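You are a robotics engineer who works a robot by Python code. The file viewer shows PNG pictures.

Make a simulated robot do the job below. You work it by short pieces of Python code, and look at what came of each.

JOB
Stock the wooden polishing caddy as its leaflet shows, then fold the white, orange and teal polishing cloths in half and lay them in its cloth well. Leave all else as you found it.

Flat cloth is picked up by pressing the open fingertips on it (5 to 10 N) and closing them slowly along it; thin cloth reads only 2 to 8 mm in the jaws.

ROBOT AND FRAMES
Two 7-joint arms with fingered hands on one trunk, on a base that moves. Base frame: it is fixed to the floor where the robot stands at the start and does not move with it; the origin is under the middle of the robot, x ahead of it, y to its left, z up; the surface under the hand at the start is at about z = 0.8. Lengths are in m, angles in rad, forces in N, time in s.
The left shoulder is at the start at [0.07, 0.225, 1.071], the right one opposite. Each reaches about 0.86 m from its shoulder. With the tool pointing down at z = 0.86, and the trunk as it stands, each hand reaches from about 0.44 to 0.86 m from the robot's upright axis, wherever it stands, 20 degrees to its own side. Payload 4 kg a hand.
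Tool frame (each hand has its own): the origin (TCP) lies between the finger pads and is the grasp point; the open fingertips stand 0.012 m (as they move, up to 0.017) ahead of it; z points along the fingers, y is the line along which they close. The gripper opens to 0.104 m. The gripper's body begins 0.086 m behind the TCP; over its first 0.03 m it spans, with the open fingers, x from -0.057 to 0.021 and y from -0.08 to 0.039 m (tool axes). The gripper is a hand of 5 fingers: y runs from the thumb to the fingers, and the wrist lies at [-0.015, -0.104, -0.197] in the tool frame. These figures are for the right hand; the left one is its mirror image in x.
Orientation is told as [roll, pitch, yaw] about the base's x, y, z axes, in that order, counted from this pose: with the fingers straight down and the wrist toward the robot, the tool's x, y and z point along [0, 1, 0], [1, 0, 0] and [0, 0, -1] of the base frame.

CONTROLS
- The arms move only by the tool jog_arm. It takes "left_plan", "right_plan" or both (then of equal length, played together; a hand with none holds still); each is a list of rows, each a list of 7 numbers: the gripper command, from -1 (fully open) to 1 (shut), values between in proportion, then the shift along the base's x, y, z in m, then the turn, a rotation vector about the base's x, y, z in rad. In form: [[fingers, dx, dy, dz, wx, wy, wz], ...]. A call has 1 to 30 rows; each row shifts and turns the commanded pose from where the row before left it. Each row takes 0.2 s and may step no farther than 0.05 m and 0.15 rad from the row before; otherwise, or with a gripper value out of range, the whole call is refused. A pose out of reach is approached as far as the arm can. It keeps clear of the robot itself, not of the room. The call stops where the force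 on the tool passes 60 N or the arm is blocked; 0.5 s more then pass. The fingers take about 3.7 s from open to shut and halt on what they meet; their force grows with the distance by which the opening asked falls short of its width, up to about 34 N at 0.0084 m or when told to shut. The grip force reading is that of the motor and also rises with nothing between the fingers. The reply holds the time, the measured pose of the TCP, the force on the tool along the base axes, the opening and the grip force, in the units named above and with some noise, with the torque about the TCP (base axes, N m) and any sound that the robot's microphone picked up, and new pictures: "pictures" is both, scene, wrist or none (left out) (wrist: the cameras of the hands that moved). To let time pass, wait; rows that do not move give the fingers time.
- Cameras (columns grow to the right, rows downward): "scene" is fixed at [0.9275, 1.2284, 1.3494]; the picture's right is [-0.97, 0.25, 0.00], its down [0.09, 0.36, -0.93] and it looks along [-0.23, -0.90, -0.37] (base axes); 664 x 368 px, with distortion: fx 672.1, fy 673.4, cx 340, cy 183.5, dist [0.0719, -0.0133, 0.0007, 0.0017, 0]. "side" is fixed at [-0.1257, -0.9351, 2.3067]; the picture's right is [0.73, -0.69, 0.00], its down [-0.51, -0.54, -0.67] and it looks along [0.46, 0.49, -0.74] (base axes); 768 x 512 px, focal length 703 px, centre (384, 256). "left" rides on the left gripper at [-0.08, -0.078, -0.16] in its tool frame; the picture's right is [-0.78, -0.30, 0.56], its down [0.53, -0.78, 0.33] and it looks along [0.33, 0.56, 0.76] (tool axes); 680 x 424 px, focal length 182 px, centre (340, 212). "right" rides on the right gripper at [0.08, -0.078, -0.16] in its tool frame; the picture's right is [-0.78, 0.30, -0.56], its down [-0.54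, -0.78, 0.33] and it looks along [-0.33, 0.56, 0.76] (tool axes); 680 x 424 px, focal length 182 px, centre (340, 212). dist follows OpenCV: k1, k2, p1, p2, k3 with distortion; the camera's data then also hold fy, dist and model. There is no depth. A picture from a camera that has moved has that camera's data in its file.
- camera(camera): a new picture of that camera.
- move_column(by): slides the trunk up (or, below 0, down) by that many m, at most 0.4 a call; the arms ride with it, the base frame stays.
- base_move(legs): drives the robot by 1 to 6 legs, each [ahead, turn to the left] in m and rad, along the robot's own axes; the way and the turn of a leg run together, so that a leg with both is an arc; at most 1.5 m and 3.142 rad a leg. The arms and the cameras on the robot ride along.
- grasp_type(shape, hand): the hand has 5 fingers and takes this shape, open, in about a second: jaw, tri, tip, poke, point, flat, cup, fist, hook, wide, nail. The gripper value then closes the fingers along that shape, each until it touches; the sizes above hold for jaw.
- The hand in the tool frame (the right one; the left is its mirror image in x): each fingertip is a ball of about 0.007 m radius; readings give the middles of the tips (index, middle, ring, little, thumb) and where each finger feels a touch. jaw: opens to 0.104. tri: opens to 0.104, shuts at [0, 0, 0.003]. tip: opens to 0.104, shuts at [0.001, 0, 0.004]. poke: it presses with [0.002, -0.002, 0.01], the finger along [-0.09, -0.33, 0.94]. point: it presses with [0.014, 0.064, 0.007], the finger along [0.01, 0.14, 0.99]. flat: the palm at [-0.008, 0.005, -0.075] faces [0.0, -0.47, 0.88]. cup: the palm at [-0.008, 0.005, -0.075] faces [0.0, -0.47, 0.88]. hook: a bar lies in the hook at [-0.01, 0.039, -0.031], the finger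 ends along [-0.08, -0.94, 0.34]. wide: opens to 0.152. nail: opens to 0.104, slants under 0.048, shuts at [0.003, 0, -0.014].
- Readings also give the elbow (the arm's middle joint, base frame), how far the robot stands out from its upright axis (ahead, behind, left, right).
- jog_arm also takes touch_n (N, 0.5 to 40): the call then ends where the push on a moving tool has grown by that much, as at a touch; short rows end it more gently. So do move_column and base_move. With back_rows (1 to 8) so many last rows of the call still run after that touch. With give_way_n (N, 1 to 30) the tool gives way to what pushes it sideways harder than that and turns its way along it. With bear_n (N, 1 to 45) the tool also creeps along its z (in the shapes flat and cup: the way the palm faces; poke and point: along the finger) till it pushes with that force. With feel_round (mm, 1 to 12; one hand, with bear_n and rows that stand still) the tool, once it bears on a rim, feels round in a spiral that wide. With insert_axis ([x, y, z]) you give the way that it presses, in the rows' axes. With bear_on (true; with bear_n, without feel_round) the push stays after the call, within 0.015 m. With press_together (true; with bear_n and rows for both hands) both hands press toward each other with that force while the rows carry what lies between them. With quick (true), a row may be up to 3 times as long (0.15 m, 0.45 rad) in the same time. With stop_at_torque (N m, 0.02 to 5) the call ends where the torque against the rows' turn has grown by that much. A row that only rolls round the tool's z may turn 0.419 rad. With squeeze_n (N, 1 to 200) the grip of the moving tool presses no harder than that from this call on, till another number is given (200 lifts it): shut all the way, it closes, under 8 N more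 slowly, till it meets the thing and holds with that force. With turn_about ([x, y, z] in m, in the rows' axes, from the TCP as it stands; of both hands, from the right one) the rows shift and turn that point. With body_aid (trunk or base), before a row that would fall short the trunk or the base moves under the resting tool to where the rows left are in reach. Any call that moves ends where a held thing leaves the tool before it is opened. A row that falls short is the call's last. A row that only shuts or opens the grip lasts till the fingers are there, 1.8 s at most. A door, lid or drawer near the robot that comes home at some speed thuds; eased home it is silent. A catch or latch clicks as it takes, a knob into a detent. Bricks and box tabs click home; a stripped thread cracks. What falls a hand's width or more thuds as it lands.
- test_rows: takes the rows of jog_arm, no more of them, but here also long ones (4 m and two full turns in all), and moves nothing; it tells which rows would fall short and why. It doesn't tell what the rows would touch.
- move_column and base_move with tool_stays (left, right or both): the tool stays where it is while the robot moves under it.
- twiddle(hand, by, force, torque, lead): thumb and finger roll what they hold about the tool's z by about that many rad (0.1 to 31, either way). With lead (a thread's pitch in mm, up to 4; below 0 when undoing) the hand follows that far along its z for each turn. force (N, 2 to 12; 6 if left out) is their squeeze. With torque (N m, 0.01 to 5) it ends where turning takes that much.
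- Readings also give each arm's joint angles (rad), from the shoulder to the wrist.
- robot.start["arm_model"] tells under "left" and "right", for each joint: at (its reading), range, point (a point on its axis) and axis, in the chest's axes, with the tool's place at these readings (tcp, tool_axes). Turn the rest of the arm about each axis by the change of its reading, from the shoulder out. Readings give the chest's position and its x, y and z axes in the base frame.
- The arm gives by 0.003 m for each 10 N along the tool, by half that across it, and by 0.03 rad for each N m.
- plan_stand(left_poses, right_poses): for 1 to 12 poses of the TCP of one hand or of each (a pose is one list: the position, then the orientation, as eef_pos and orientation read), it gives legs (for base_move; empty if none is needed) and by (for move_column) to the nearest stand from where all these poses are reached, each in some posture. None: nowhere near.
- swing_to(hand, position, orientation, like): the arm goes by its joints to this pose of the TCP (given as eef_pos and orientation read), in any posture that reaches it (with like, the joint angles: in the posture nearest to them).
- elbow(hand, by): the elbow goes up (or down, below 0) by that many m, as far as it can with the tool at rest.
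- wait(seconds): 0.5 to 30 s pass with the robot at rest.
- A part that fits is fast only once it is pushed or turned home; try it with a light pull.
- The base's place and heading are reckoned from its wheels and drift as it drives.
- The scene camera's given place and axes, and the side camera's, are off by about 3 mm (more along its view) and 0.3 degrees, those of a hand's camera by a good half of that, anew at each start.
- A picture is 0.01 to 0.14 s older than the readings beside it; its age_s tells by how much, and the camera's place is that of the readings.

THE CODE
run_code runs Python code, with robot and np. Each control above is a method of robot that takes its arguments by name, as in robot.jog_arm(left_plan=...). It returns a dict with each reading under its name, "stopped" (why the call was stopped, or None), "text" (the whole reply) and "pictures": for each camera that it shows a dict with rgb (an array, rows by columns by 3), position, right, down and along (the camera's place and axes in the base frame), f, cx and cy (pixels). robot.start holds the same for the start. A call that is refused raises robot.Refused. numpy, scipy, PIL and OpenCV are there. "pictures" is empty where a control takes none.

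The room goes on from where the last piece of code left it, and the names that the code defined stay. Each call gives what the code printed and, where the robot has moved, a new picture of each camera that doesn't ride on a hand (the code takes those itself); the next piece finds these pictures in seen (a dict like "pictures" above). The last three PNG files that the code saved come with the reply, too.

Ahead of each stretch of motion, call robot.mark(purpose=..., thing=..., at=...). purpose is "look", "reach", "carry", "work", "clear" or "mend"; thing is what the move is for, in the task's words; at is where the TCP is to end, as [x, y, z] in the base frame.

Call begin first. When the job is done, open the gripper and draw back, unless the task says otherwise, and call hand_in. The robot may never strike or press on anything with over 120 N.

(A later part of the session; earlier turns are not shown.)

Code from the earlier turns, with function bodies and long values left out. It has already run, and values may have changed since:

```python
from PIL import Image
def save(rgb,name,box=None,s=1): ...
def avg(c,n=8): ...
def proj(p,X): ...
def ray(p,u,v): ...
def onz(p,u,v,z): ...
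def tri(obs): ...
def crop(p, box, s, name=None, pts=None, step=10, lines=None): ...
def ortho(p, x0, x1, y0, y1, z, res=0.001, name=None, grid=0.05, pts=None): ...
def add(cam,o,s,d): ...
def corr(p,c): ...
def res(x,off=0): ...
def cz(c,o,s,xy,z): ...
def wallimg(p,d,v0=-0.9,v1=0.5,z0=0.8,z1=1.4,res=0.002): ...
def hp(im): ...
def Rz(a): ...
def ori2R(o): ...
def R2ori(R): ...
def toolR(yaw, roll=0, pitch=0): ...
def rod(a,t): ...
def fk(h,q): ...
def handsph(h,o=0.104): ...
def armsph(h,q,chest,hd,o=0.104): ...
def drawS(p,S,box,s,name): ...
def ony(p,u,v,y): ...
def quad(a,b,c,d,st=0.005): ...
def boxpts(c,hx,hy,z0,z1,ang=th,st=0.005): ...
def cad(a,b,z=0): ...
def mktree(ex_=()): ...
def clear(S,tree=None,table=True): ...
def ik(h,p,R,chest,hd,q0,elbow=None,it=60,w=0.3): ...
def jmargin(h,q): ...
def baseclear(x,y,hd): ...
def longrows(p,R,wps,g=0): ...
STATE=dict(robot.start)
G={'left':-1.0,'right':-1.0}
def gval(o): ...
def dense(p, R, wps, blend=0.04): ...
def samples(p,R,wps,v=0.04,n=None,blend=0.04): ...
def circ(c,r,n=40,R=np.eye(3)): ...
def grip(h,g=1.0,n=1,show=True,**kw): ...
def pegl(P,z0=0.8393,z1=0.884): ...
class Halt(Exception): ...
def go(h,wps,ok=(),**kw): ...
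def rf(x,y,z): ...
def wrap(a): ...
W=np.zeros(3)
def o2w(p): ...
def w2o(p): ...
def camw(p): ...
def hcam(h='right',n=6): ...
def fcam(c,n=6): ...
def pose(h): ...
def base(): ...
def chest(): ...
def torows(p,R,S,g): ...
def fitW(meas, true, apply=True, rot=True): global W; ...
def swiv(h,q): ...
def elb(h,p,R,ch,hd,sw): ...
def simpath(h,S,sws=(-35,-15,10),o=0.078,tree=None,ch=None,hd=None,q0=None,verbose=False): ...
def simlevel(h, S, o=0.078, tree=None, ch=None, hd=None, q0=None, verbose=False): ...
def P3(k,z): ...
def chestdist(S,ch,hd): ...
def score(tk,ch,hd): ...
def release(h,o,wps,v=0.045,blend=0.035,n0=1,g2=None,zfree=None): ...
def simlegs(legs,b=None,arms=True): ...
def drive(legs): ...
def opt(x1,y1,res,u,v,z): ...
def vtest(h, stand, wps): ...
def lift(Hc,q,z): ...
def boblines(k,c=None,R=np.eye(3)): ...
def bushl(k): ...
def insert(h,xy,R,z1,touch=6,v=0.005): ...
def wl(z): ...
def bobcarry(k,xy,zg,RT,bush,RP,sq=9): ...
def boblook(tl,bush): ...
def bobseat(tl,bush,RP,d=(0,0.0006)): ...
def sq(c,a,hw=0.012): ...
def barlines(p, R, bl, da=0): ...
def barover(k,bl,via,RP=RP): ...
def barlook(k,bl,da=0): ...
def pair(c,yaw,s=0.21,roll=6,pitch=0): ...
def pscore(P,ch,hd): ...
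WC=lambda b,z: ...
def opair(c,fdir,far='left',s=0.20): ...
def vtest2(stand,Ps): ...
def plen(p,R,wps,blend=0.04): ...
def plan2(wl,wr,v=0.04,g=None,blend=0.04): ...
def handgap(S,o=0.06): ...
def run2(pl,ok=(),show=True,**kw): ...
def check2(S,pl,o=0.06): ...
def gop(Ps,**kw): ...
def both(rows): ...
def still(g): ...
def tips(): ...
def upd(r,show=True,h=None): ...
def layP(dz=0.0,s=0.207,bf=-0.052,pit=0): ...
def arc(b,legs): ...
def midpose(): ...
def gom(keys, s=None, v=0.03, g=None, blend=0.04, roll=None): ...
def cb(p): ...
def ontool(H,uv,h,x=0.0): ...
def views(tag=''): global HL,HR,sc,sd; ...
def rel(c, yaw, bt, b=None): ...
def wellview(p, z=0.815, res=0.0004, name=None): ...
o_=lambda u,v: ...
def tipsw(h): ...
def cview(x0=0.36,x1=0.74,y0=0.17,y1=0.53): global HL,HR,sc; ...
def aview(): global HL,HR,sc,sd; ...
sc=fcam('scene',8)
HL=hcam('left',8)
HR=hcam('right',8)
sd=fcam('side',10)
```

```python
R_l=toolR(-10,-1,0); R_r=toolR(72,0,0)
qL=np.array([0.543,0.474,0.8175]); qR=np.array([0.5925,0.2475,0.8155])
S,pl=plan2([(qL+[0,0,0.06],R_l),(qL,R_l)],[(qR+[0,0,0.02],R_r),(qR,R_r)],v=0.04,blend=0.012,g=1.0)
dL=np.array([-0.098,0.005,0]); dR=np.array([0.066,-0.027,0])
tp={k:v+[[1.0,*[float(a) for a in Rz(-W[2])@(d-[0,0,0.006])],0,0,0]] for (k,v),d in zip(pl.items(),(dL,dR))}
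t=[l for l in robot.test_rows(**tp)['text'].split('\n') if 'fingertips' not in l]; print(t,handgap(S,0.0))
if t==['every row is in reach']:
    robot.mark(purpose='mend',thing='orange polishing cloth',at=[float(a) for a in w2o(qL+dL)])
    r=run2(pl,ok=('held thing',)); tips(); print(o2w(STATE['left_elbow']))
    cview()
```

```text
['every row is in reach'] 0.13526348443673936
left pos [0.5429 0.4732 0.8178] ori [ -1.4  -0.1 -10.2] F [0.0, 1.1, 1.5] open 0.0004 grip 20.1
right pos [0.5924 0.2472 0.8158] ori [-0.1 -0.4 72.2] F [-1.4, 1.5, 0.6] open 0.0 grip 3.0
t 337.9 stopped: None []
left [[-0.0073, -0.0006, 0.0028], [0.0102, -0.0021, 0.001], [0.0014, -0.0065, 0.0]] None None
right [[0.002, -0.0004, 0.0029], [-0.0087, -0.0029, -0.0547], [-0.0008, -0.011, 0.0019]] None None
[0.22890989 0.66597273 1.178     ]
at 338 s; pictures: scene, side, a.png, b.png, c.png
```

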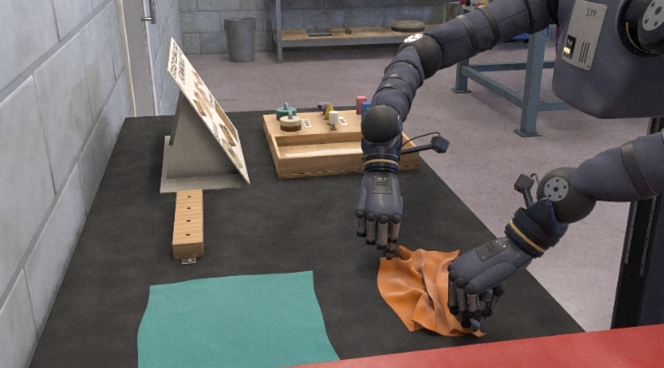

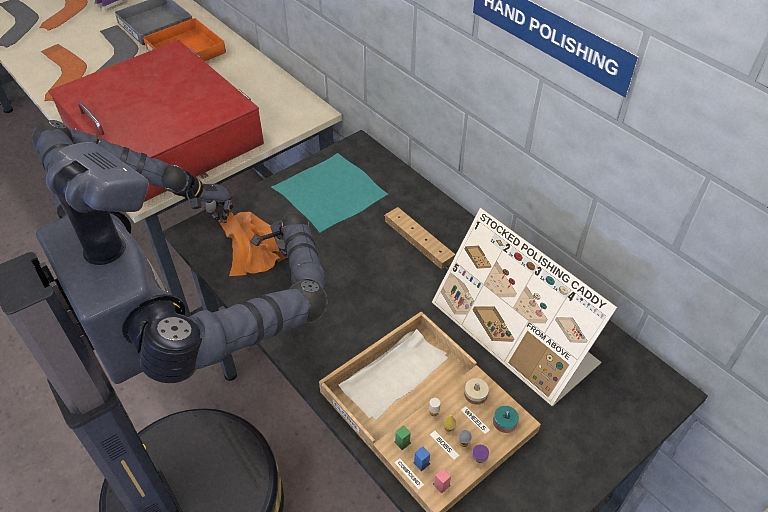

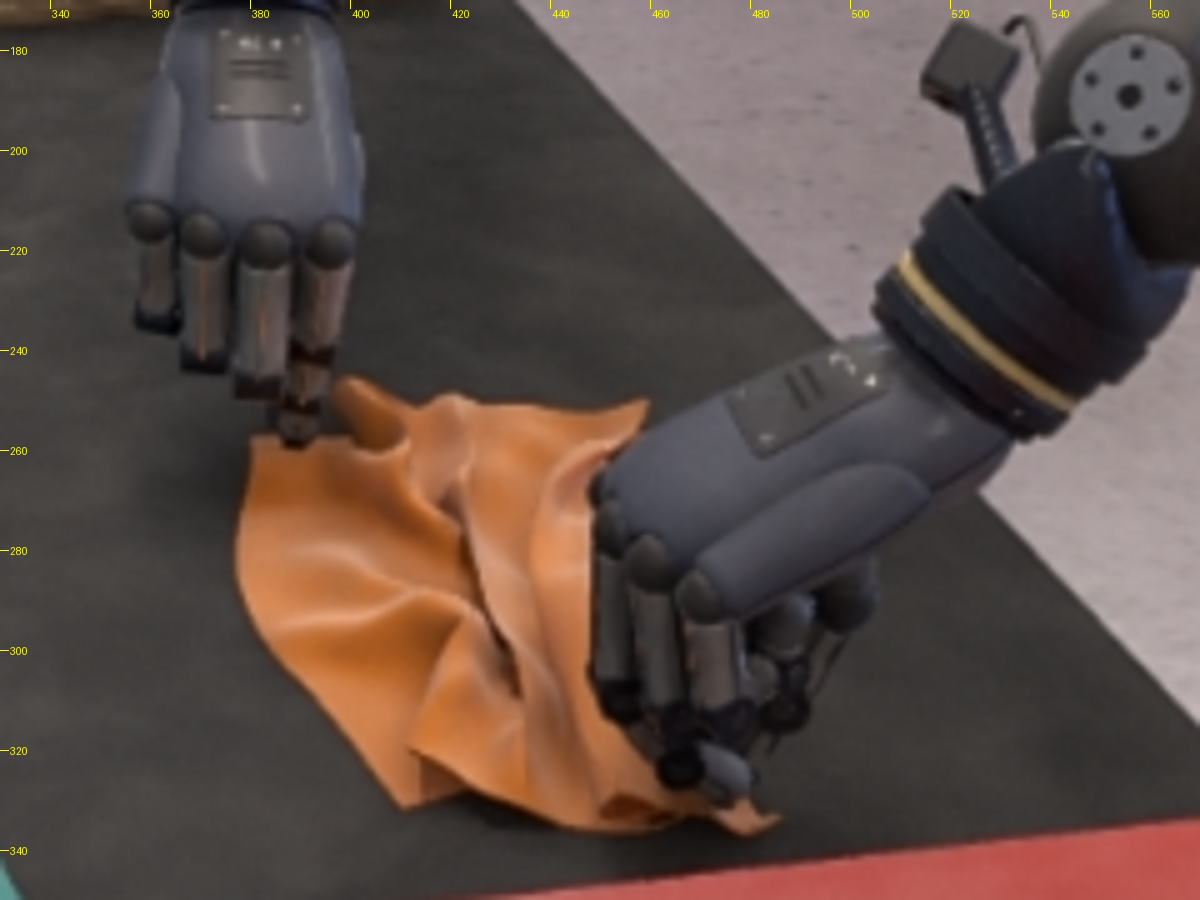

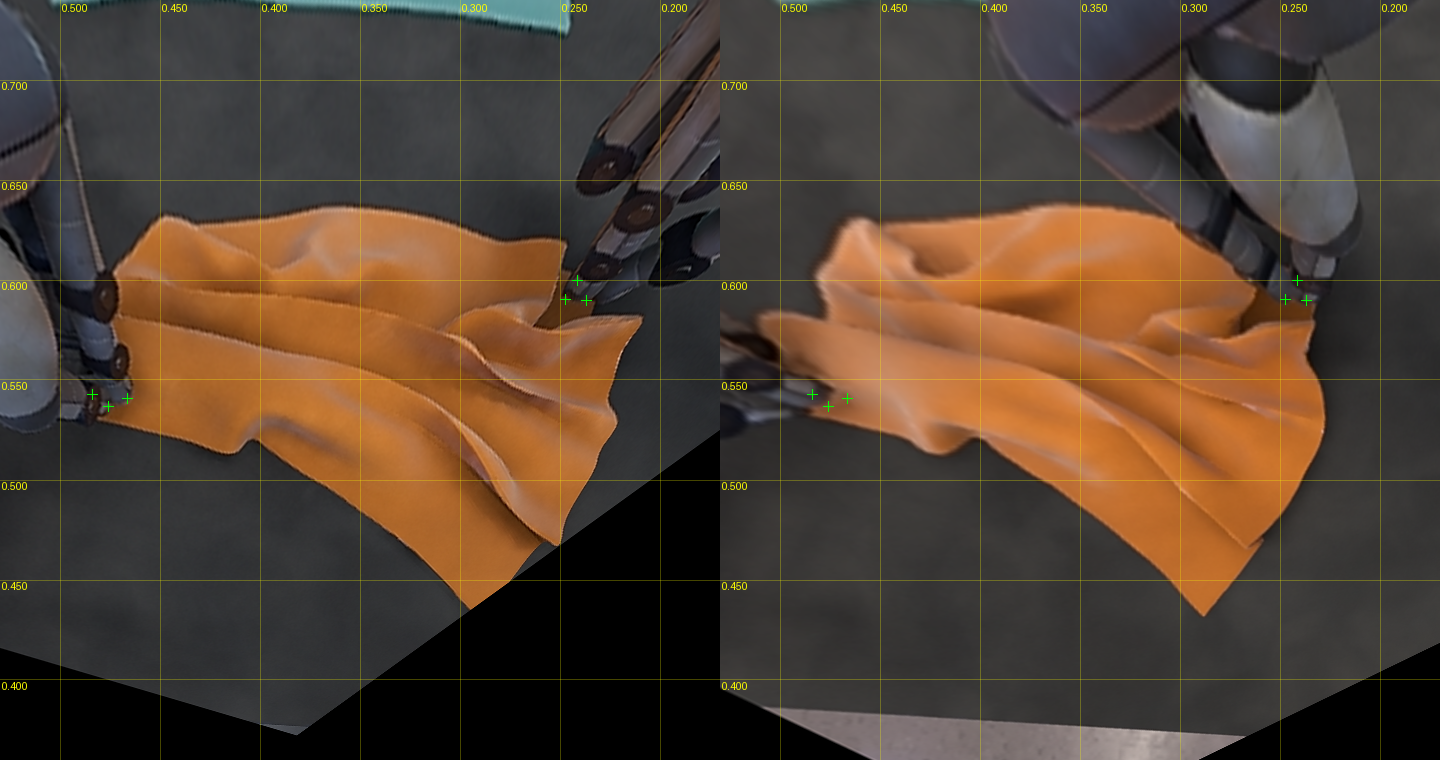

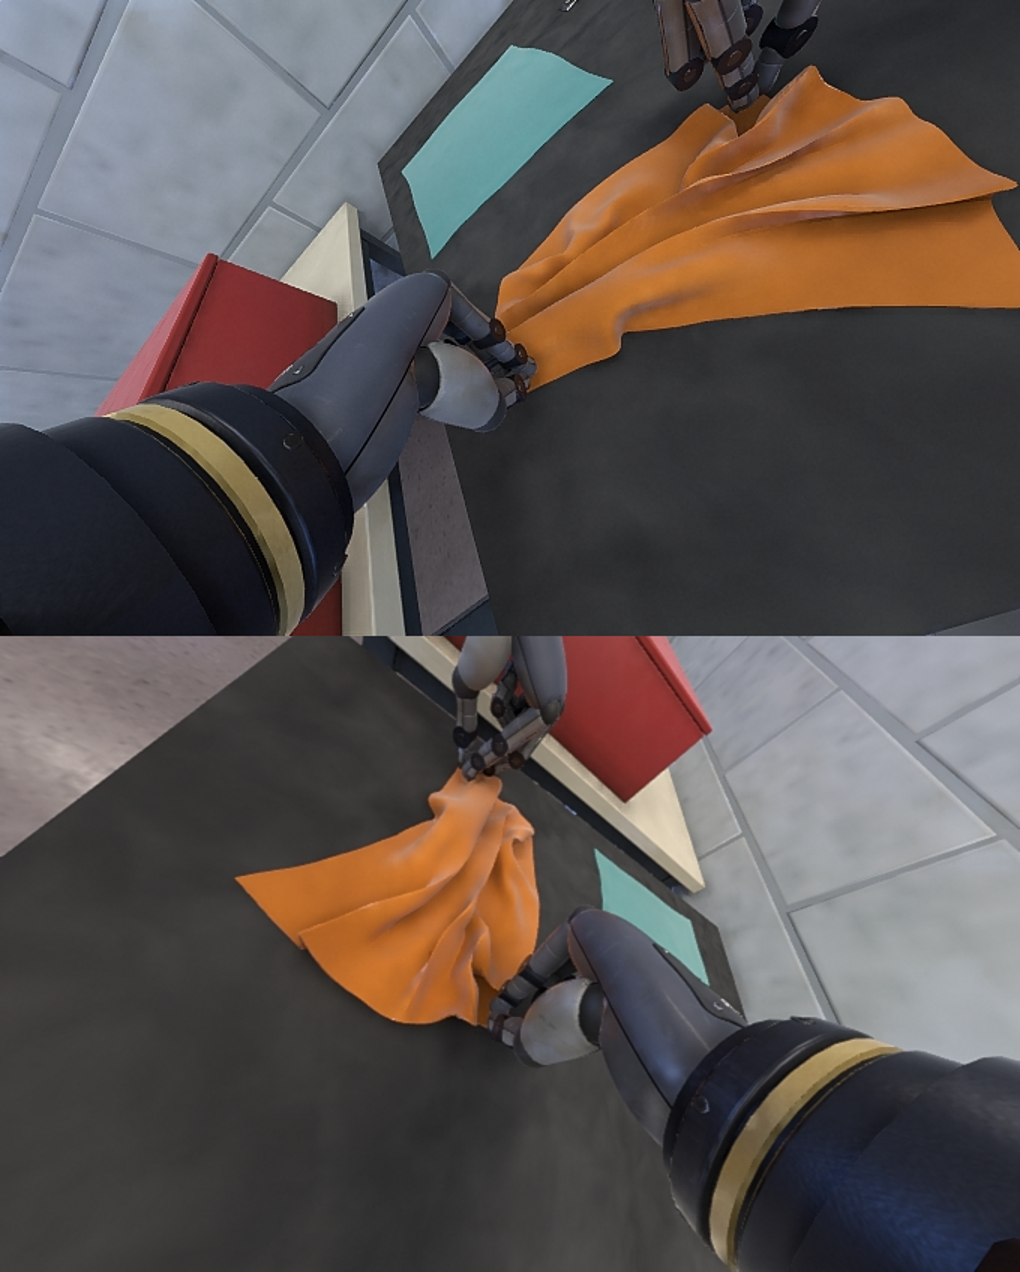

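```python
def drag(dL,dR,n=9,bear=4.5,pre=4):
    tg={'left':pose('left')[0]+dL,'right':pose('right')[0]+dR}
    for it in range(4):
        w=np.ones(n); w[0]=w[-1]=0.5; w/=w.sum(); pl={}
        for h in tg:
            d=tg[h]-pose(h)[0]; d[2]=0; d=Rz(-W[2])@d
            pl[h+'_plan']=[still(G[h])]*pre+[[G[h],float(d[0]*k),float(d[1]*k),0,0,0,0] for k in w]
        r=run2(pl,bear_n=bear,ok=('held thing',))
        left=max(np.linalg.norm((tg[h]-pose(h)[0])[:2]) for h in tg)
        if not r['stopped'] or left<0.008: break
        n=max(3,int(left/0.011)+1); pre=2
    return r
r=drag(dL,dR); tips(); cview()
```

```text
left pos [0.4436 0.4758 0.8115] ori [ -1.5  -0.3 -10.2] F [-0.6, -0.9, 2.4] open 0.0002 grip 2.7
right pos [0.6569 0.2206 0.8114] ori [ 0.  -0.4 72.2] F [-2.2, 1.3, 2.2] open 0.003 grip 3.2
t 341.1 stopped: None []
left [[-0.0086, 0.0016, 0.0034], [0.0103, 0.0, 0.0022], [-0.0006, -0.0042, 0.0003]] [[-0.0053, 0.0021, 0.007], None, None, None, None] None
right [[0.004, -0.0005, 0.0032], [-0.009, -0.0025, -0.057], [-0.0005, -0.0121, 0.002]] None None
at 341 s; pictures: scene, side, a.png, b.png, c.png
```

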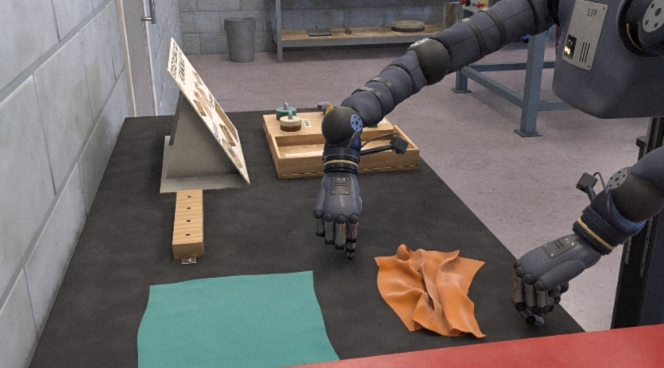

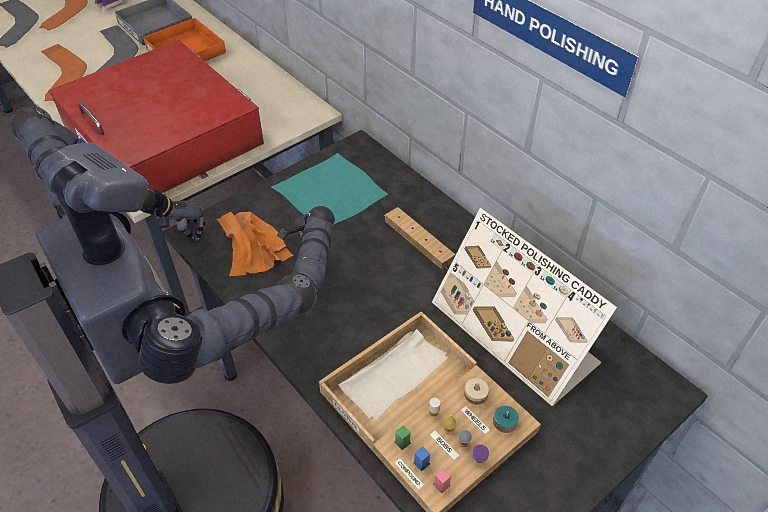

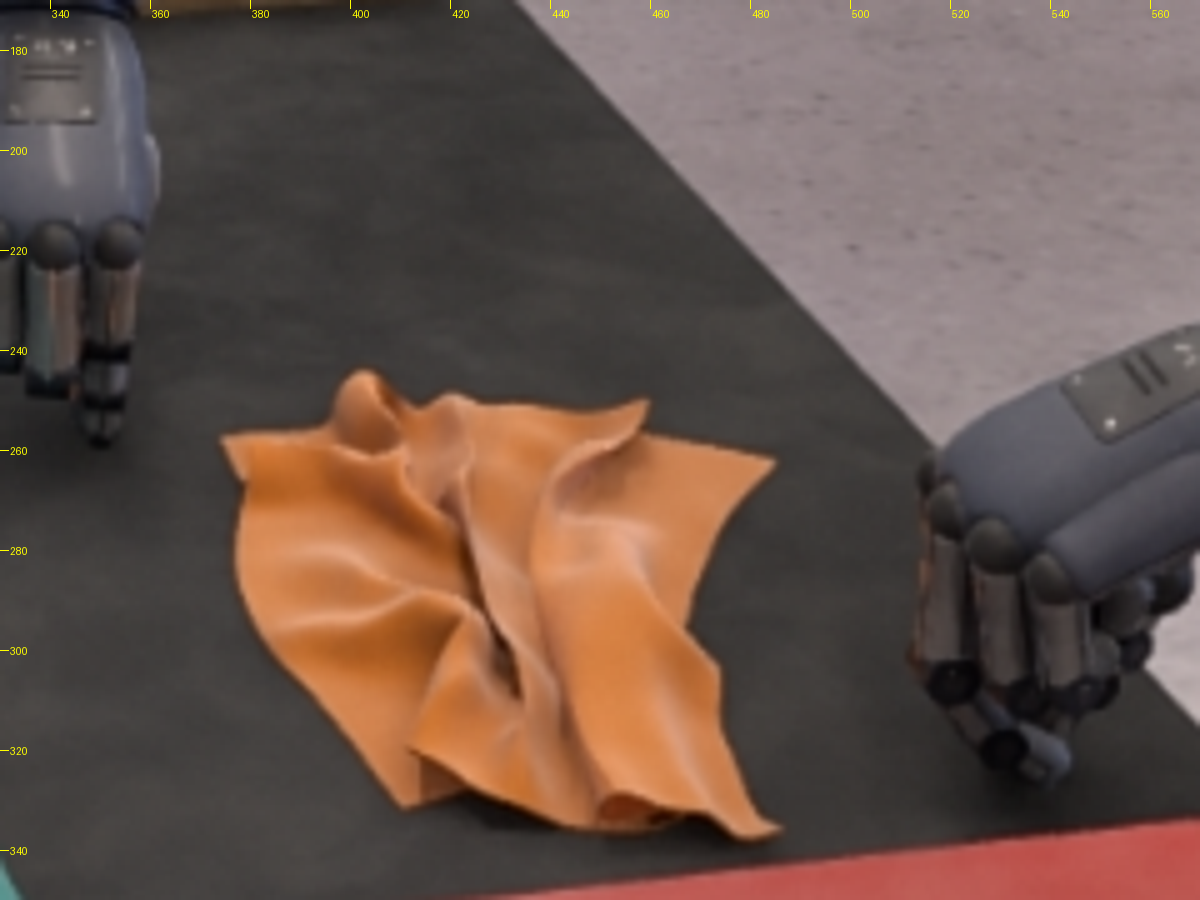

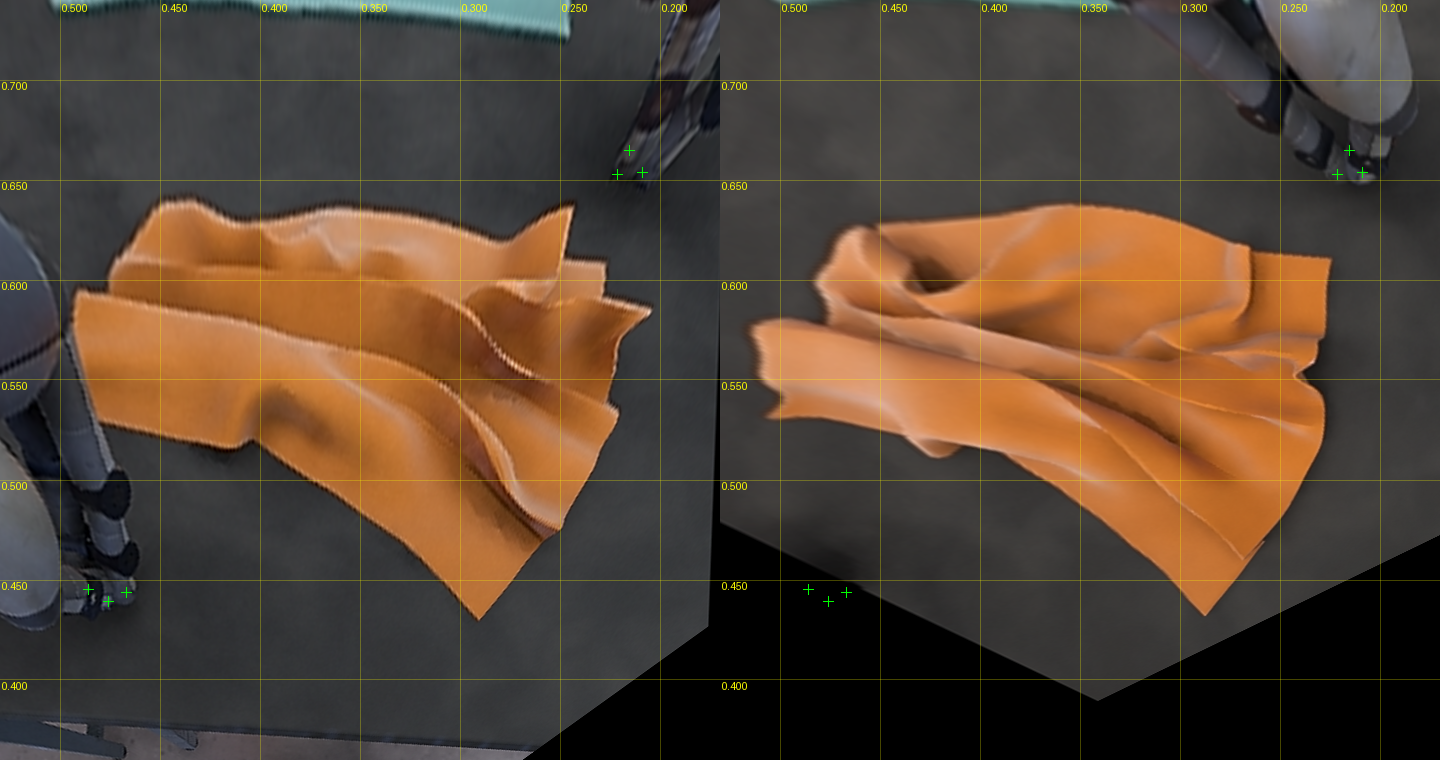

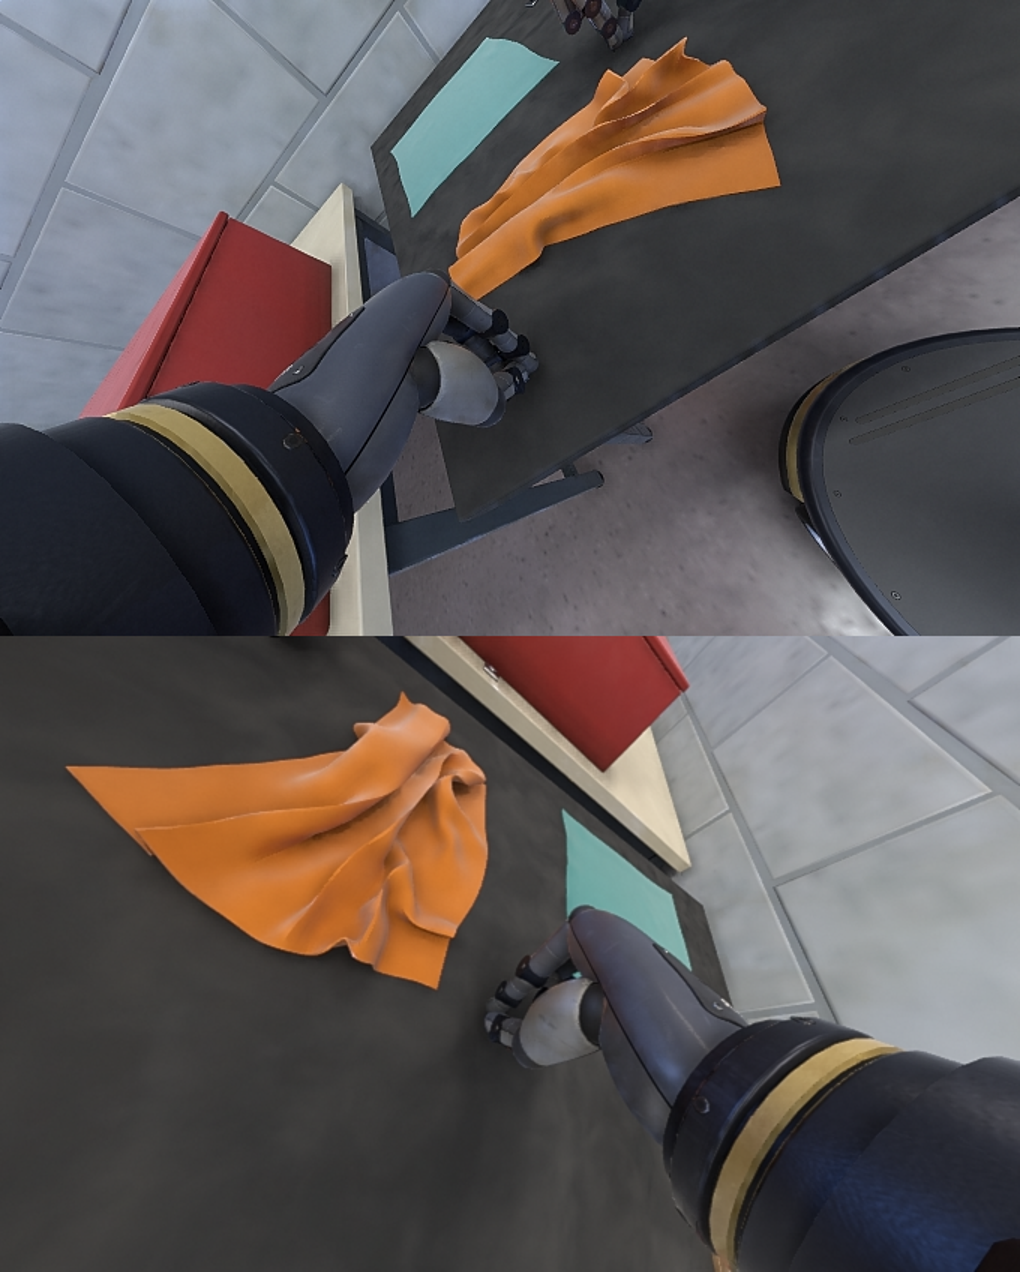

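```python
sd=fcam('side',10)
crop(HL,(385,10,525,130),8,'a.png',step=10)
crop(HR,(190,130,340,250),8,'b.png',step=10)
crop(sc,(365,235,445,290),14,'c.png',step=10)
```

```text
at 341 s; pictures: a.png, b.png, c.png
```

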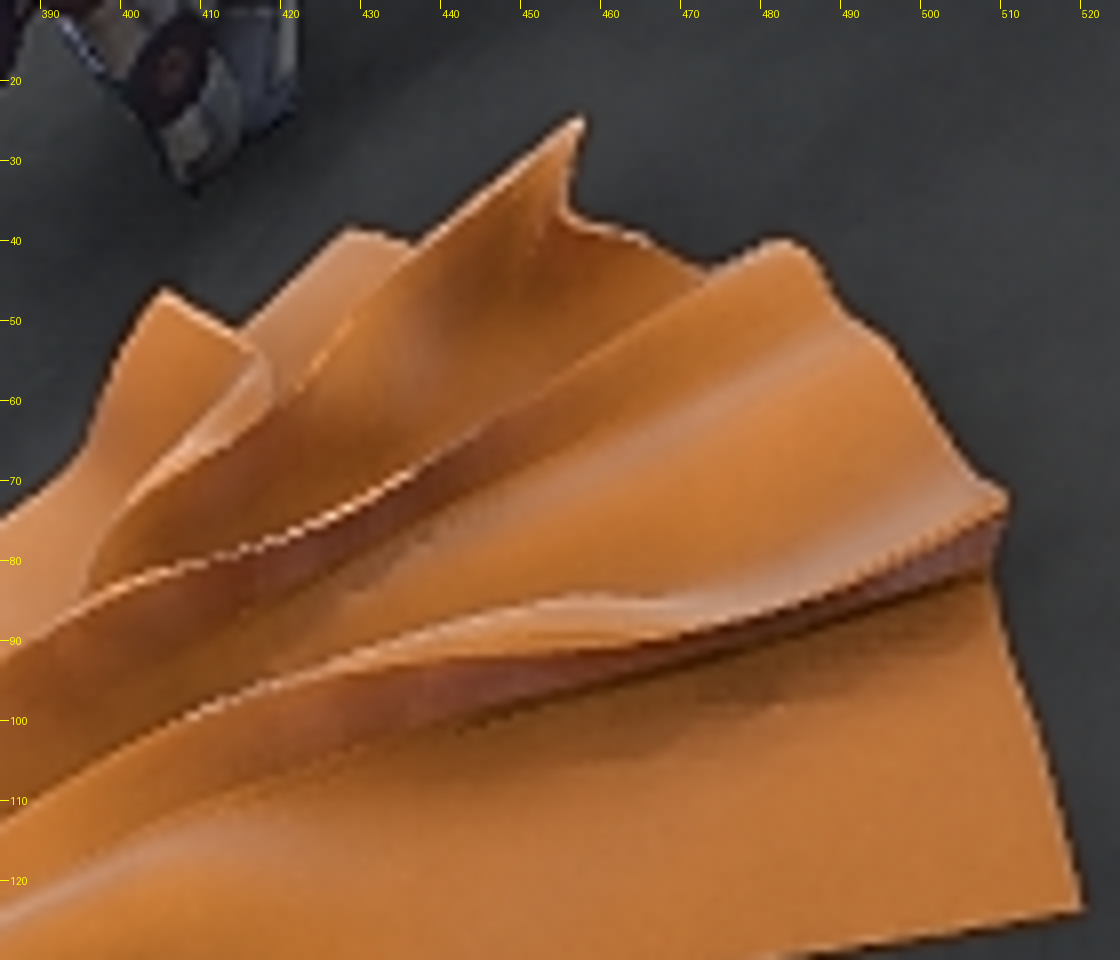

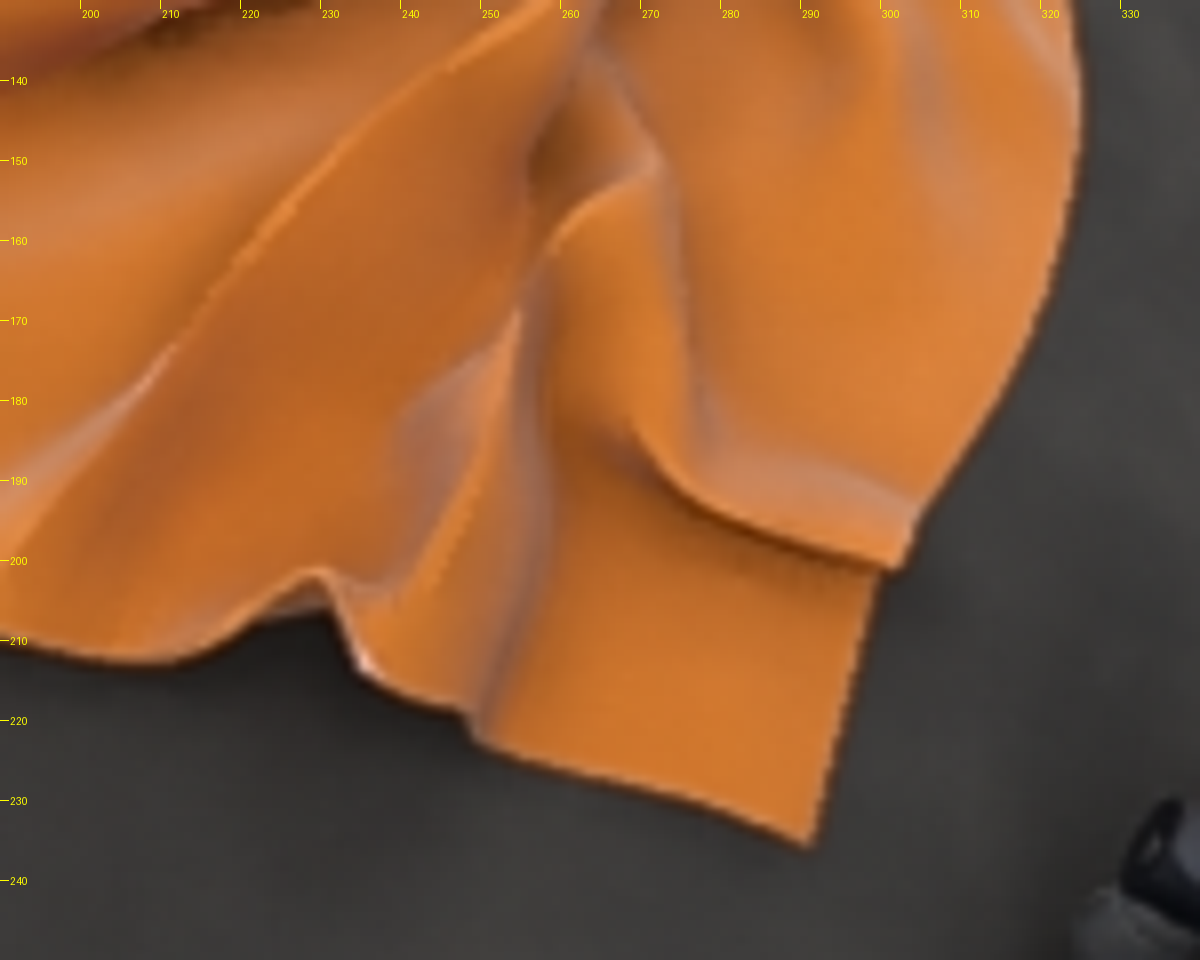

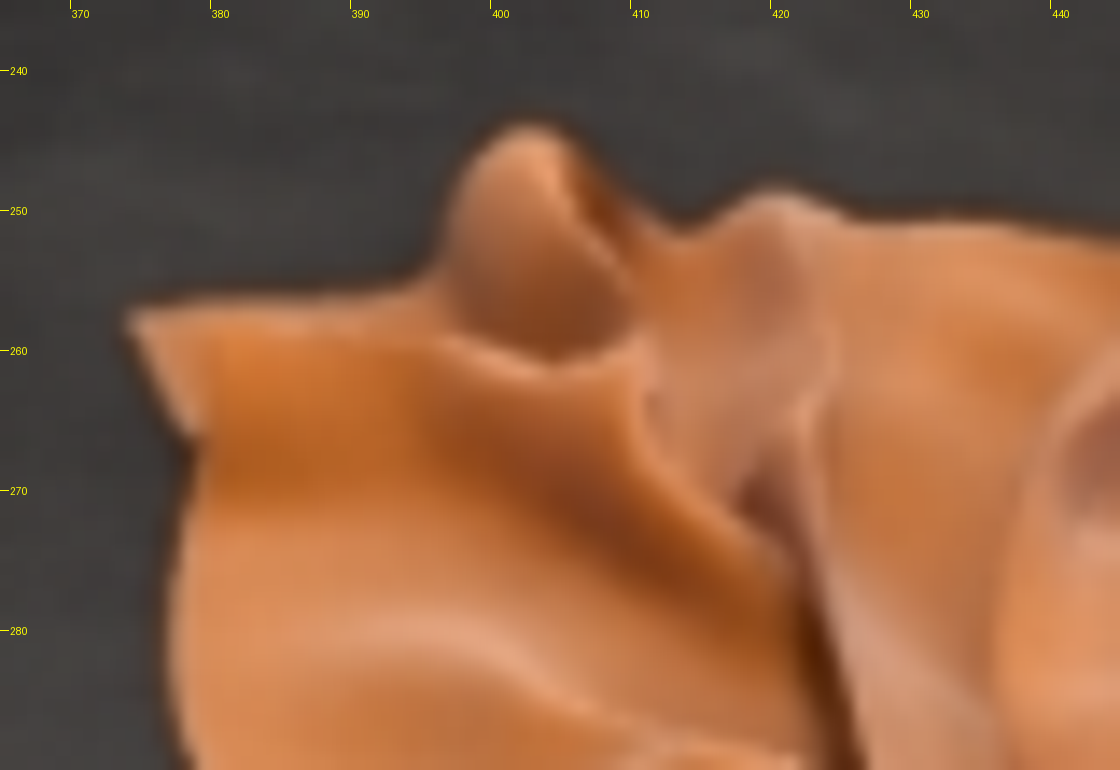

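```python
print('hem ridge tip',tri([(HL,(405,46)),(HR,(302.5,200.8))]),tri([(HL,(405,46)),(HR,(302.5,200.8)),(sc,(380.5,258))]))
print('hem ridge inner',tri([(HL,(418,56)),(HR,(276,191))]))
print('peak tip',tri([(HL,(457.5,24.5)),(HR,(236,213)),(sc,(403,244))]))
for u in[(241,207),(247,195),(252,180),(255,168)]:
    best=min((np.abs(tri([(HR,u),(HL,(457.5+(421-457.5)*t,24.5+(58-24.5)*t))])[1]).sum(),t) for t in np.linspace(0,1.3,60))
    t=best[1]; print(u,np.round(tri([(HR,u),(HL,(457.5+(421-457.5)*t,24.5+(58-24.5)*t))])[0],4),round(best[0],1))
for u in[(291,236),(251,222.5),(257,190),(299.5,201),(310,188),(270,185),(208,212.5),(225,190)]: print(u,np.round(onz(HR,*u,0.803),4))
```

```text
hem ridge tip (array([0.61227099, 0.25812298, 0.81649246]), [[0.7, 0.1], [0.3, -0.1]]) (array([0.61143426, 0.25820259, 0.81693482]), [[1.0, -0.1], [-0.3, -0.6], [-1.2, -0.1]])
hem ridge inner (array([0.58601382, 0.26224461, 0.81081738]), [[-0.4, -0.0], [-0.2, 0.1]])
peak tip (array([0.55902063, 0.2271395 , 0.8210473 ]), [[0.7, -0.5], [-0.1, -0.3], [-0.4, 0.2]])
(241, 207) [0.5612 0.2333 0.82  ] 0.1
(247, 195) [0.5628 0.245  0.8199] 0.1
(252, 180) [0.5632 0.2599 0.8205] 0.0
(255, 168) [0.5626 0.2717 0.8219] 0.3
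(291, 236) [0.6104 0.2239 0.803 ]
(251, 222.5) [0.5728 0.2283 0.803 ]
(257, 190) [0.5704 0.2614 0.803 ]
(299.5, 201) [0.6135 0.2641 0.803 ]
(310, 188) [0.6235 0.2847 0.803 ]
(270, 185) [0.5807 0.2713 0.803 ]
(208, 212.5) [0.5405 0.2286 0.803 ]
(225, 190) [0.546 0.252 0.803]
at 341 s; pictures: none, as the robot has not moved
```

```python
pL,RL=pose('left'); pR,RR=pose('right')
R_r=toolR(0,1,-0.7); qR=np.array([0.5615,0.247,0.8165])
S,pl=plan2([(pL+[0.005,0,0.05],RL)],[(pR+[-0.01,0.003,0.05],toolR(58,0,0))],v=0.03)
for row in pl['left_plan']: row[0]=gval(0.055)
robot.mark(purpose='mend',thing='orange polishing cloth',at=[float(a) for a in w2o(qR)])
r=run2(pl,ok=('held thing',))
upd(robot.grasp_type(shape='tri',hand='right'),show=False); G['right']=gval(0.03)
S,pl=plan2([(np.array([0.52,0.43,0.93]),toolR(-5,-30,-5))],[(qR+[0,0,0.032],R_r)],v=0.03)
for k in pl: pl[k]+=[still(pl[k][-1][0])]
if check2(S,pl,o=0.06):
    r=run2(pl); tips()
    sc=fcam('scene',8); HL=hcam('left',8); HR=hcam('right',8)
    Image.fromarray(np.vstack([HL['rgb'],HR['rgb']])).resize((1020,1272),Image.BICUBIC).save('c.png')
```

```text
left pos [0.4498 0.4785 0.859 ] ori [ -1.3  -0.1 -10.2] F [-0.4, -0.9, -1.3] open 0.0556 grip 0.1
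right pos [0.6477 0.2235 0.8592] ori [-0.1  0.2 57.8] F [-0.6, 1.8, -0.8] open 0.0 grip 3.3
t 343.4 stopped: None []
14 rows ['every row is in reach'] gap 0.103
sw -20 hand 0.074 (sph 12,row 0) arm 0.147 (sph 26,row 12) jm 0.04 (j3,row 12) err 0.0000 D 0.29..0.34
sw -20 hand 0.061 (sph 12,row 12) arm 0.165 (sph 21,row 6) jm 0.25 (j2,row 12) err 0.0000 D 0.51..0.57
left pos [0.5194 0.4305 0.93  ] ori [-29.6  -4.6  -4.9] F [-0.9, 0.1, 0.1] open 0.0556 grip 0.0
right pos [0.5613 0.2472 0.8491] ori [ 1.1 -0.6  0.2] F [-0.3, 1.2, 0.0] open 0.0312 grip 0.1
t 347.6 stopped: None []
left [[-0.0088, 0.0346, 0.0043], [0.009, 0.0341, 0.0037], [0.0007, -0.0359, 0.0027]] None None
right [[0.0087, 0.0219, 0.0042], [-0.0084, 0.0216, 0.0045], [0.0003, -0.0225, 0.0023]] None None
at 348 s; pictures: scene, side, c.png
```

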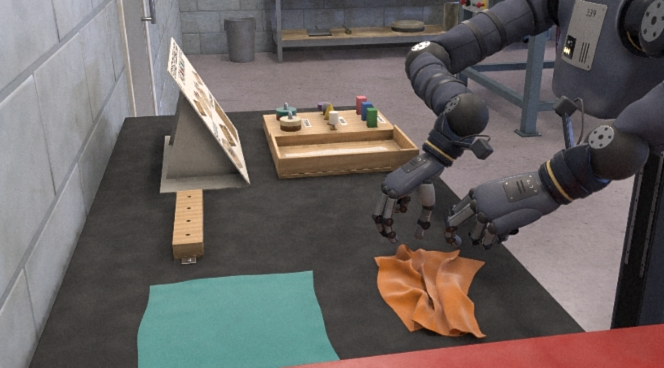

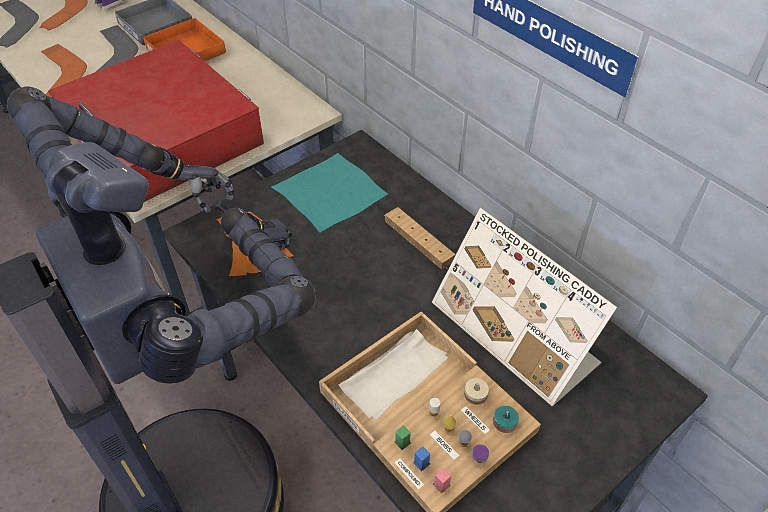

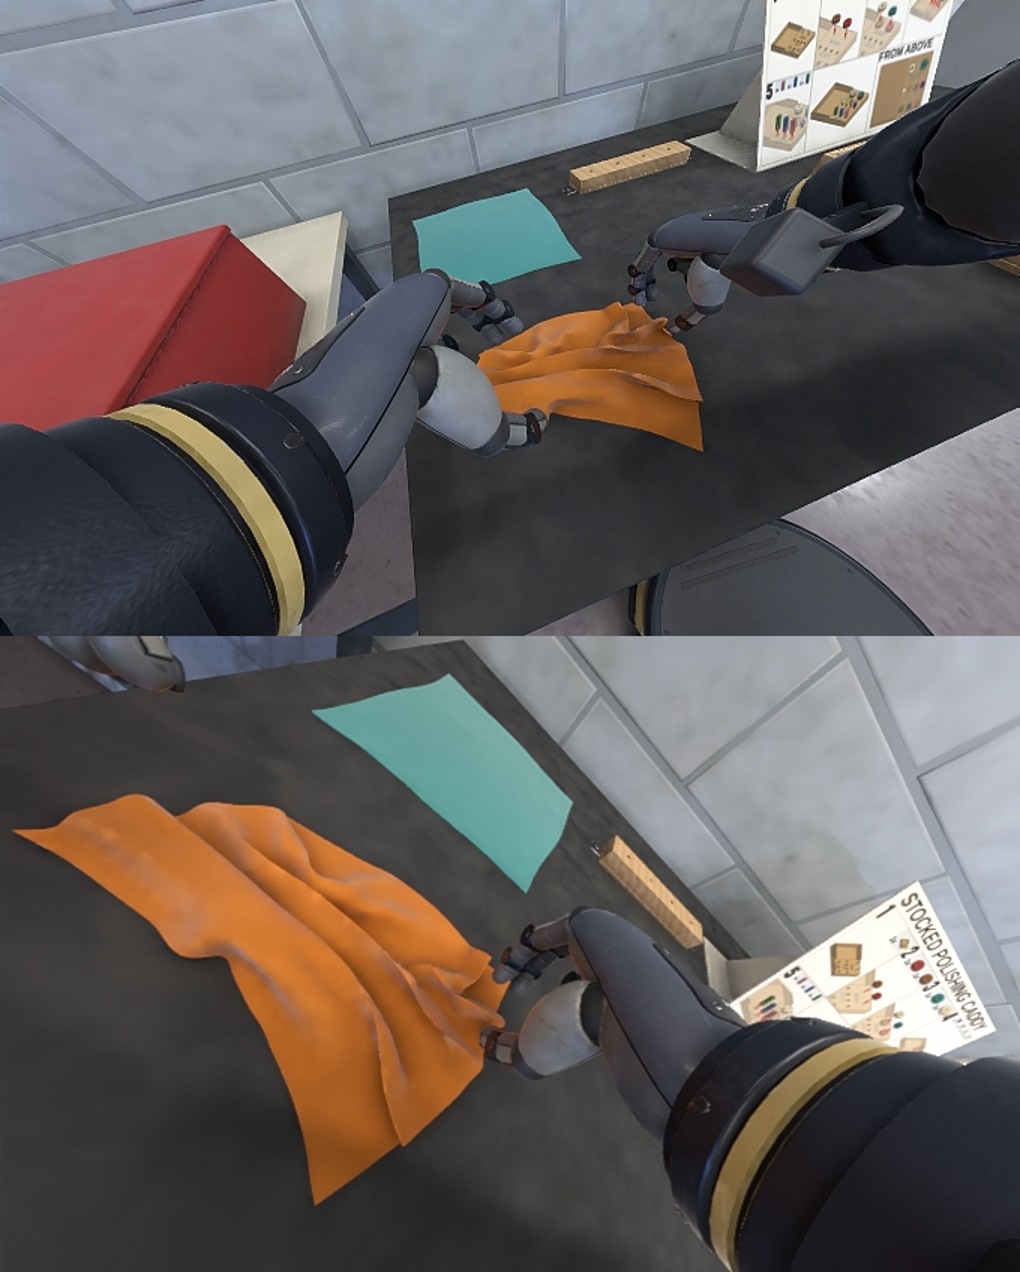

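```python
def gaps(h):
    t=np.array(STATE[h+'_fingertips']); return np.round([np.linalg.norm(t[0]-t[4]),np.linalg.norm(t[1]-t[4])],4),STATE[h+'_finger_force'],STATE[h+'_opening']
p,R=pose('right'); q=np.array([0.5612,0.2465,0.8128])
S=samples(p,R,[(q,R_r)],0.014)
r=upd(robot.jog_arm(right_plan=torows(p,R,S,gval(0.03))+[still(gval(0.03))]+[still(1.0)]*3,squeeze_n=16),h='right'); G['right']=1.0
tips(); print(gaps('right'))
sc=fcam('scene',8); HL=hcam('left',8); HR=hcam('right',8)
crop(sc,(350,215,500,345),7,'a.png',step=10); crop(HR,(240,170,400,320),6,'b.png',step=10); crop(HL,(380,160,500,260),8,'c.png',step=10)
```

```text
right pos [0.5619 0.2465 0.8137] ori [ 1.1 -0.6 -0.1] F [1.0, 2.1, 1.9] open 0.0 grip 15.5
t 351.6 stopped: None []
left [[-0.0088, 0.0346, 0.0043], [0.009, 0.0341, 0.0037], [0.0007, -0.0359, 0.0027]] None [-0.85, -0.33, 0.12]
right [[0.0077, 0.0016, 0.0039], [-0.008, 0.0022, 0.004], [-0.0006, -0.0104, 0.0035]] None [0.99, 1.54, 1.39]
(array([0.0146, 0.0146]), 15.5, 0.0)
at 354 s; pictures: scene, side, a.png, b.png, c.png
```

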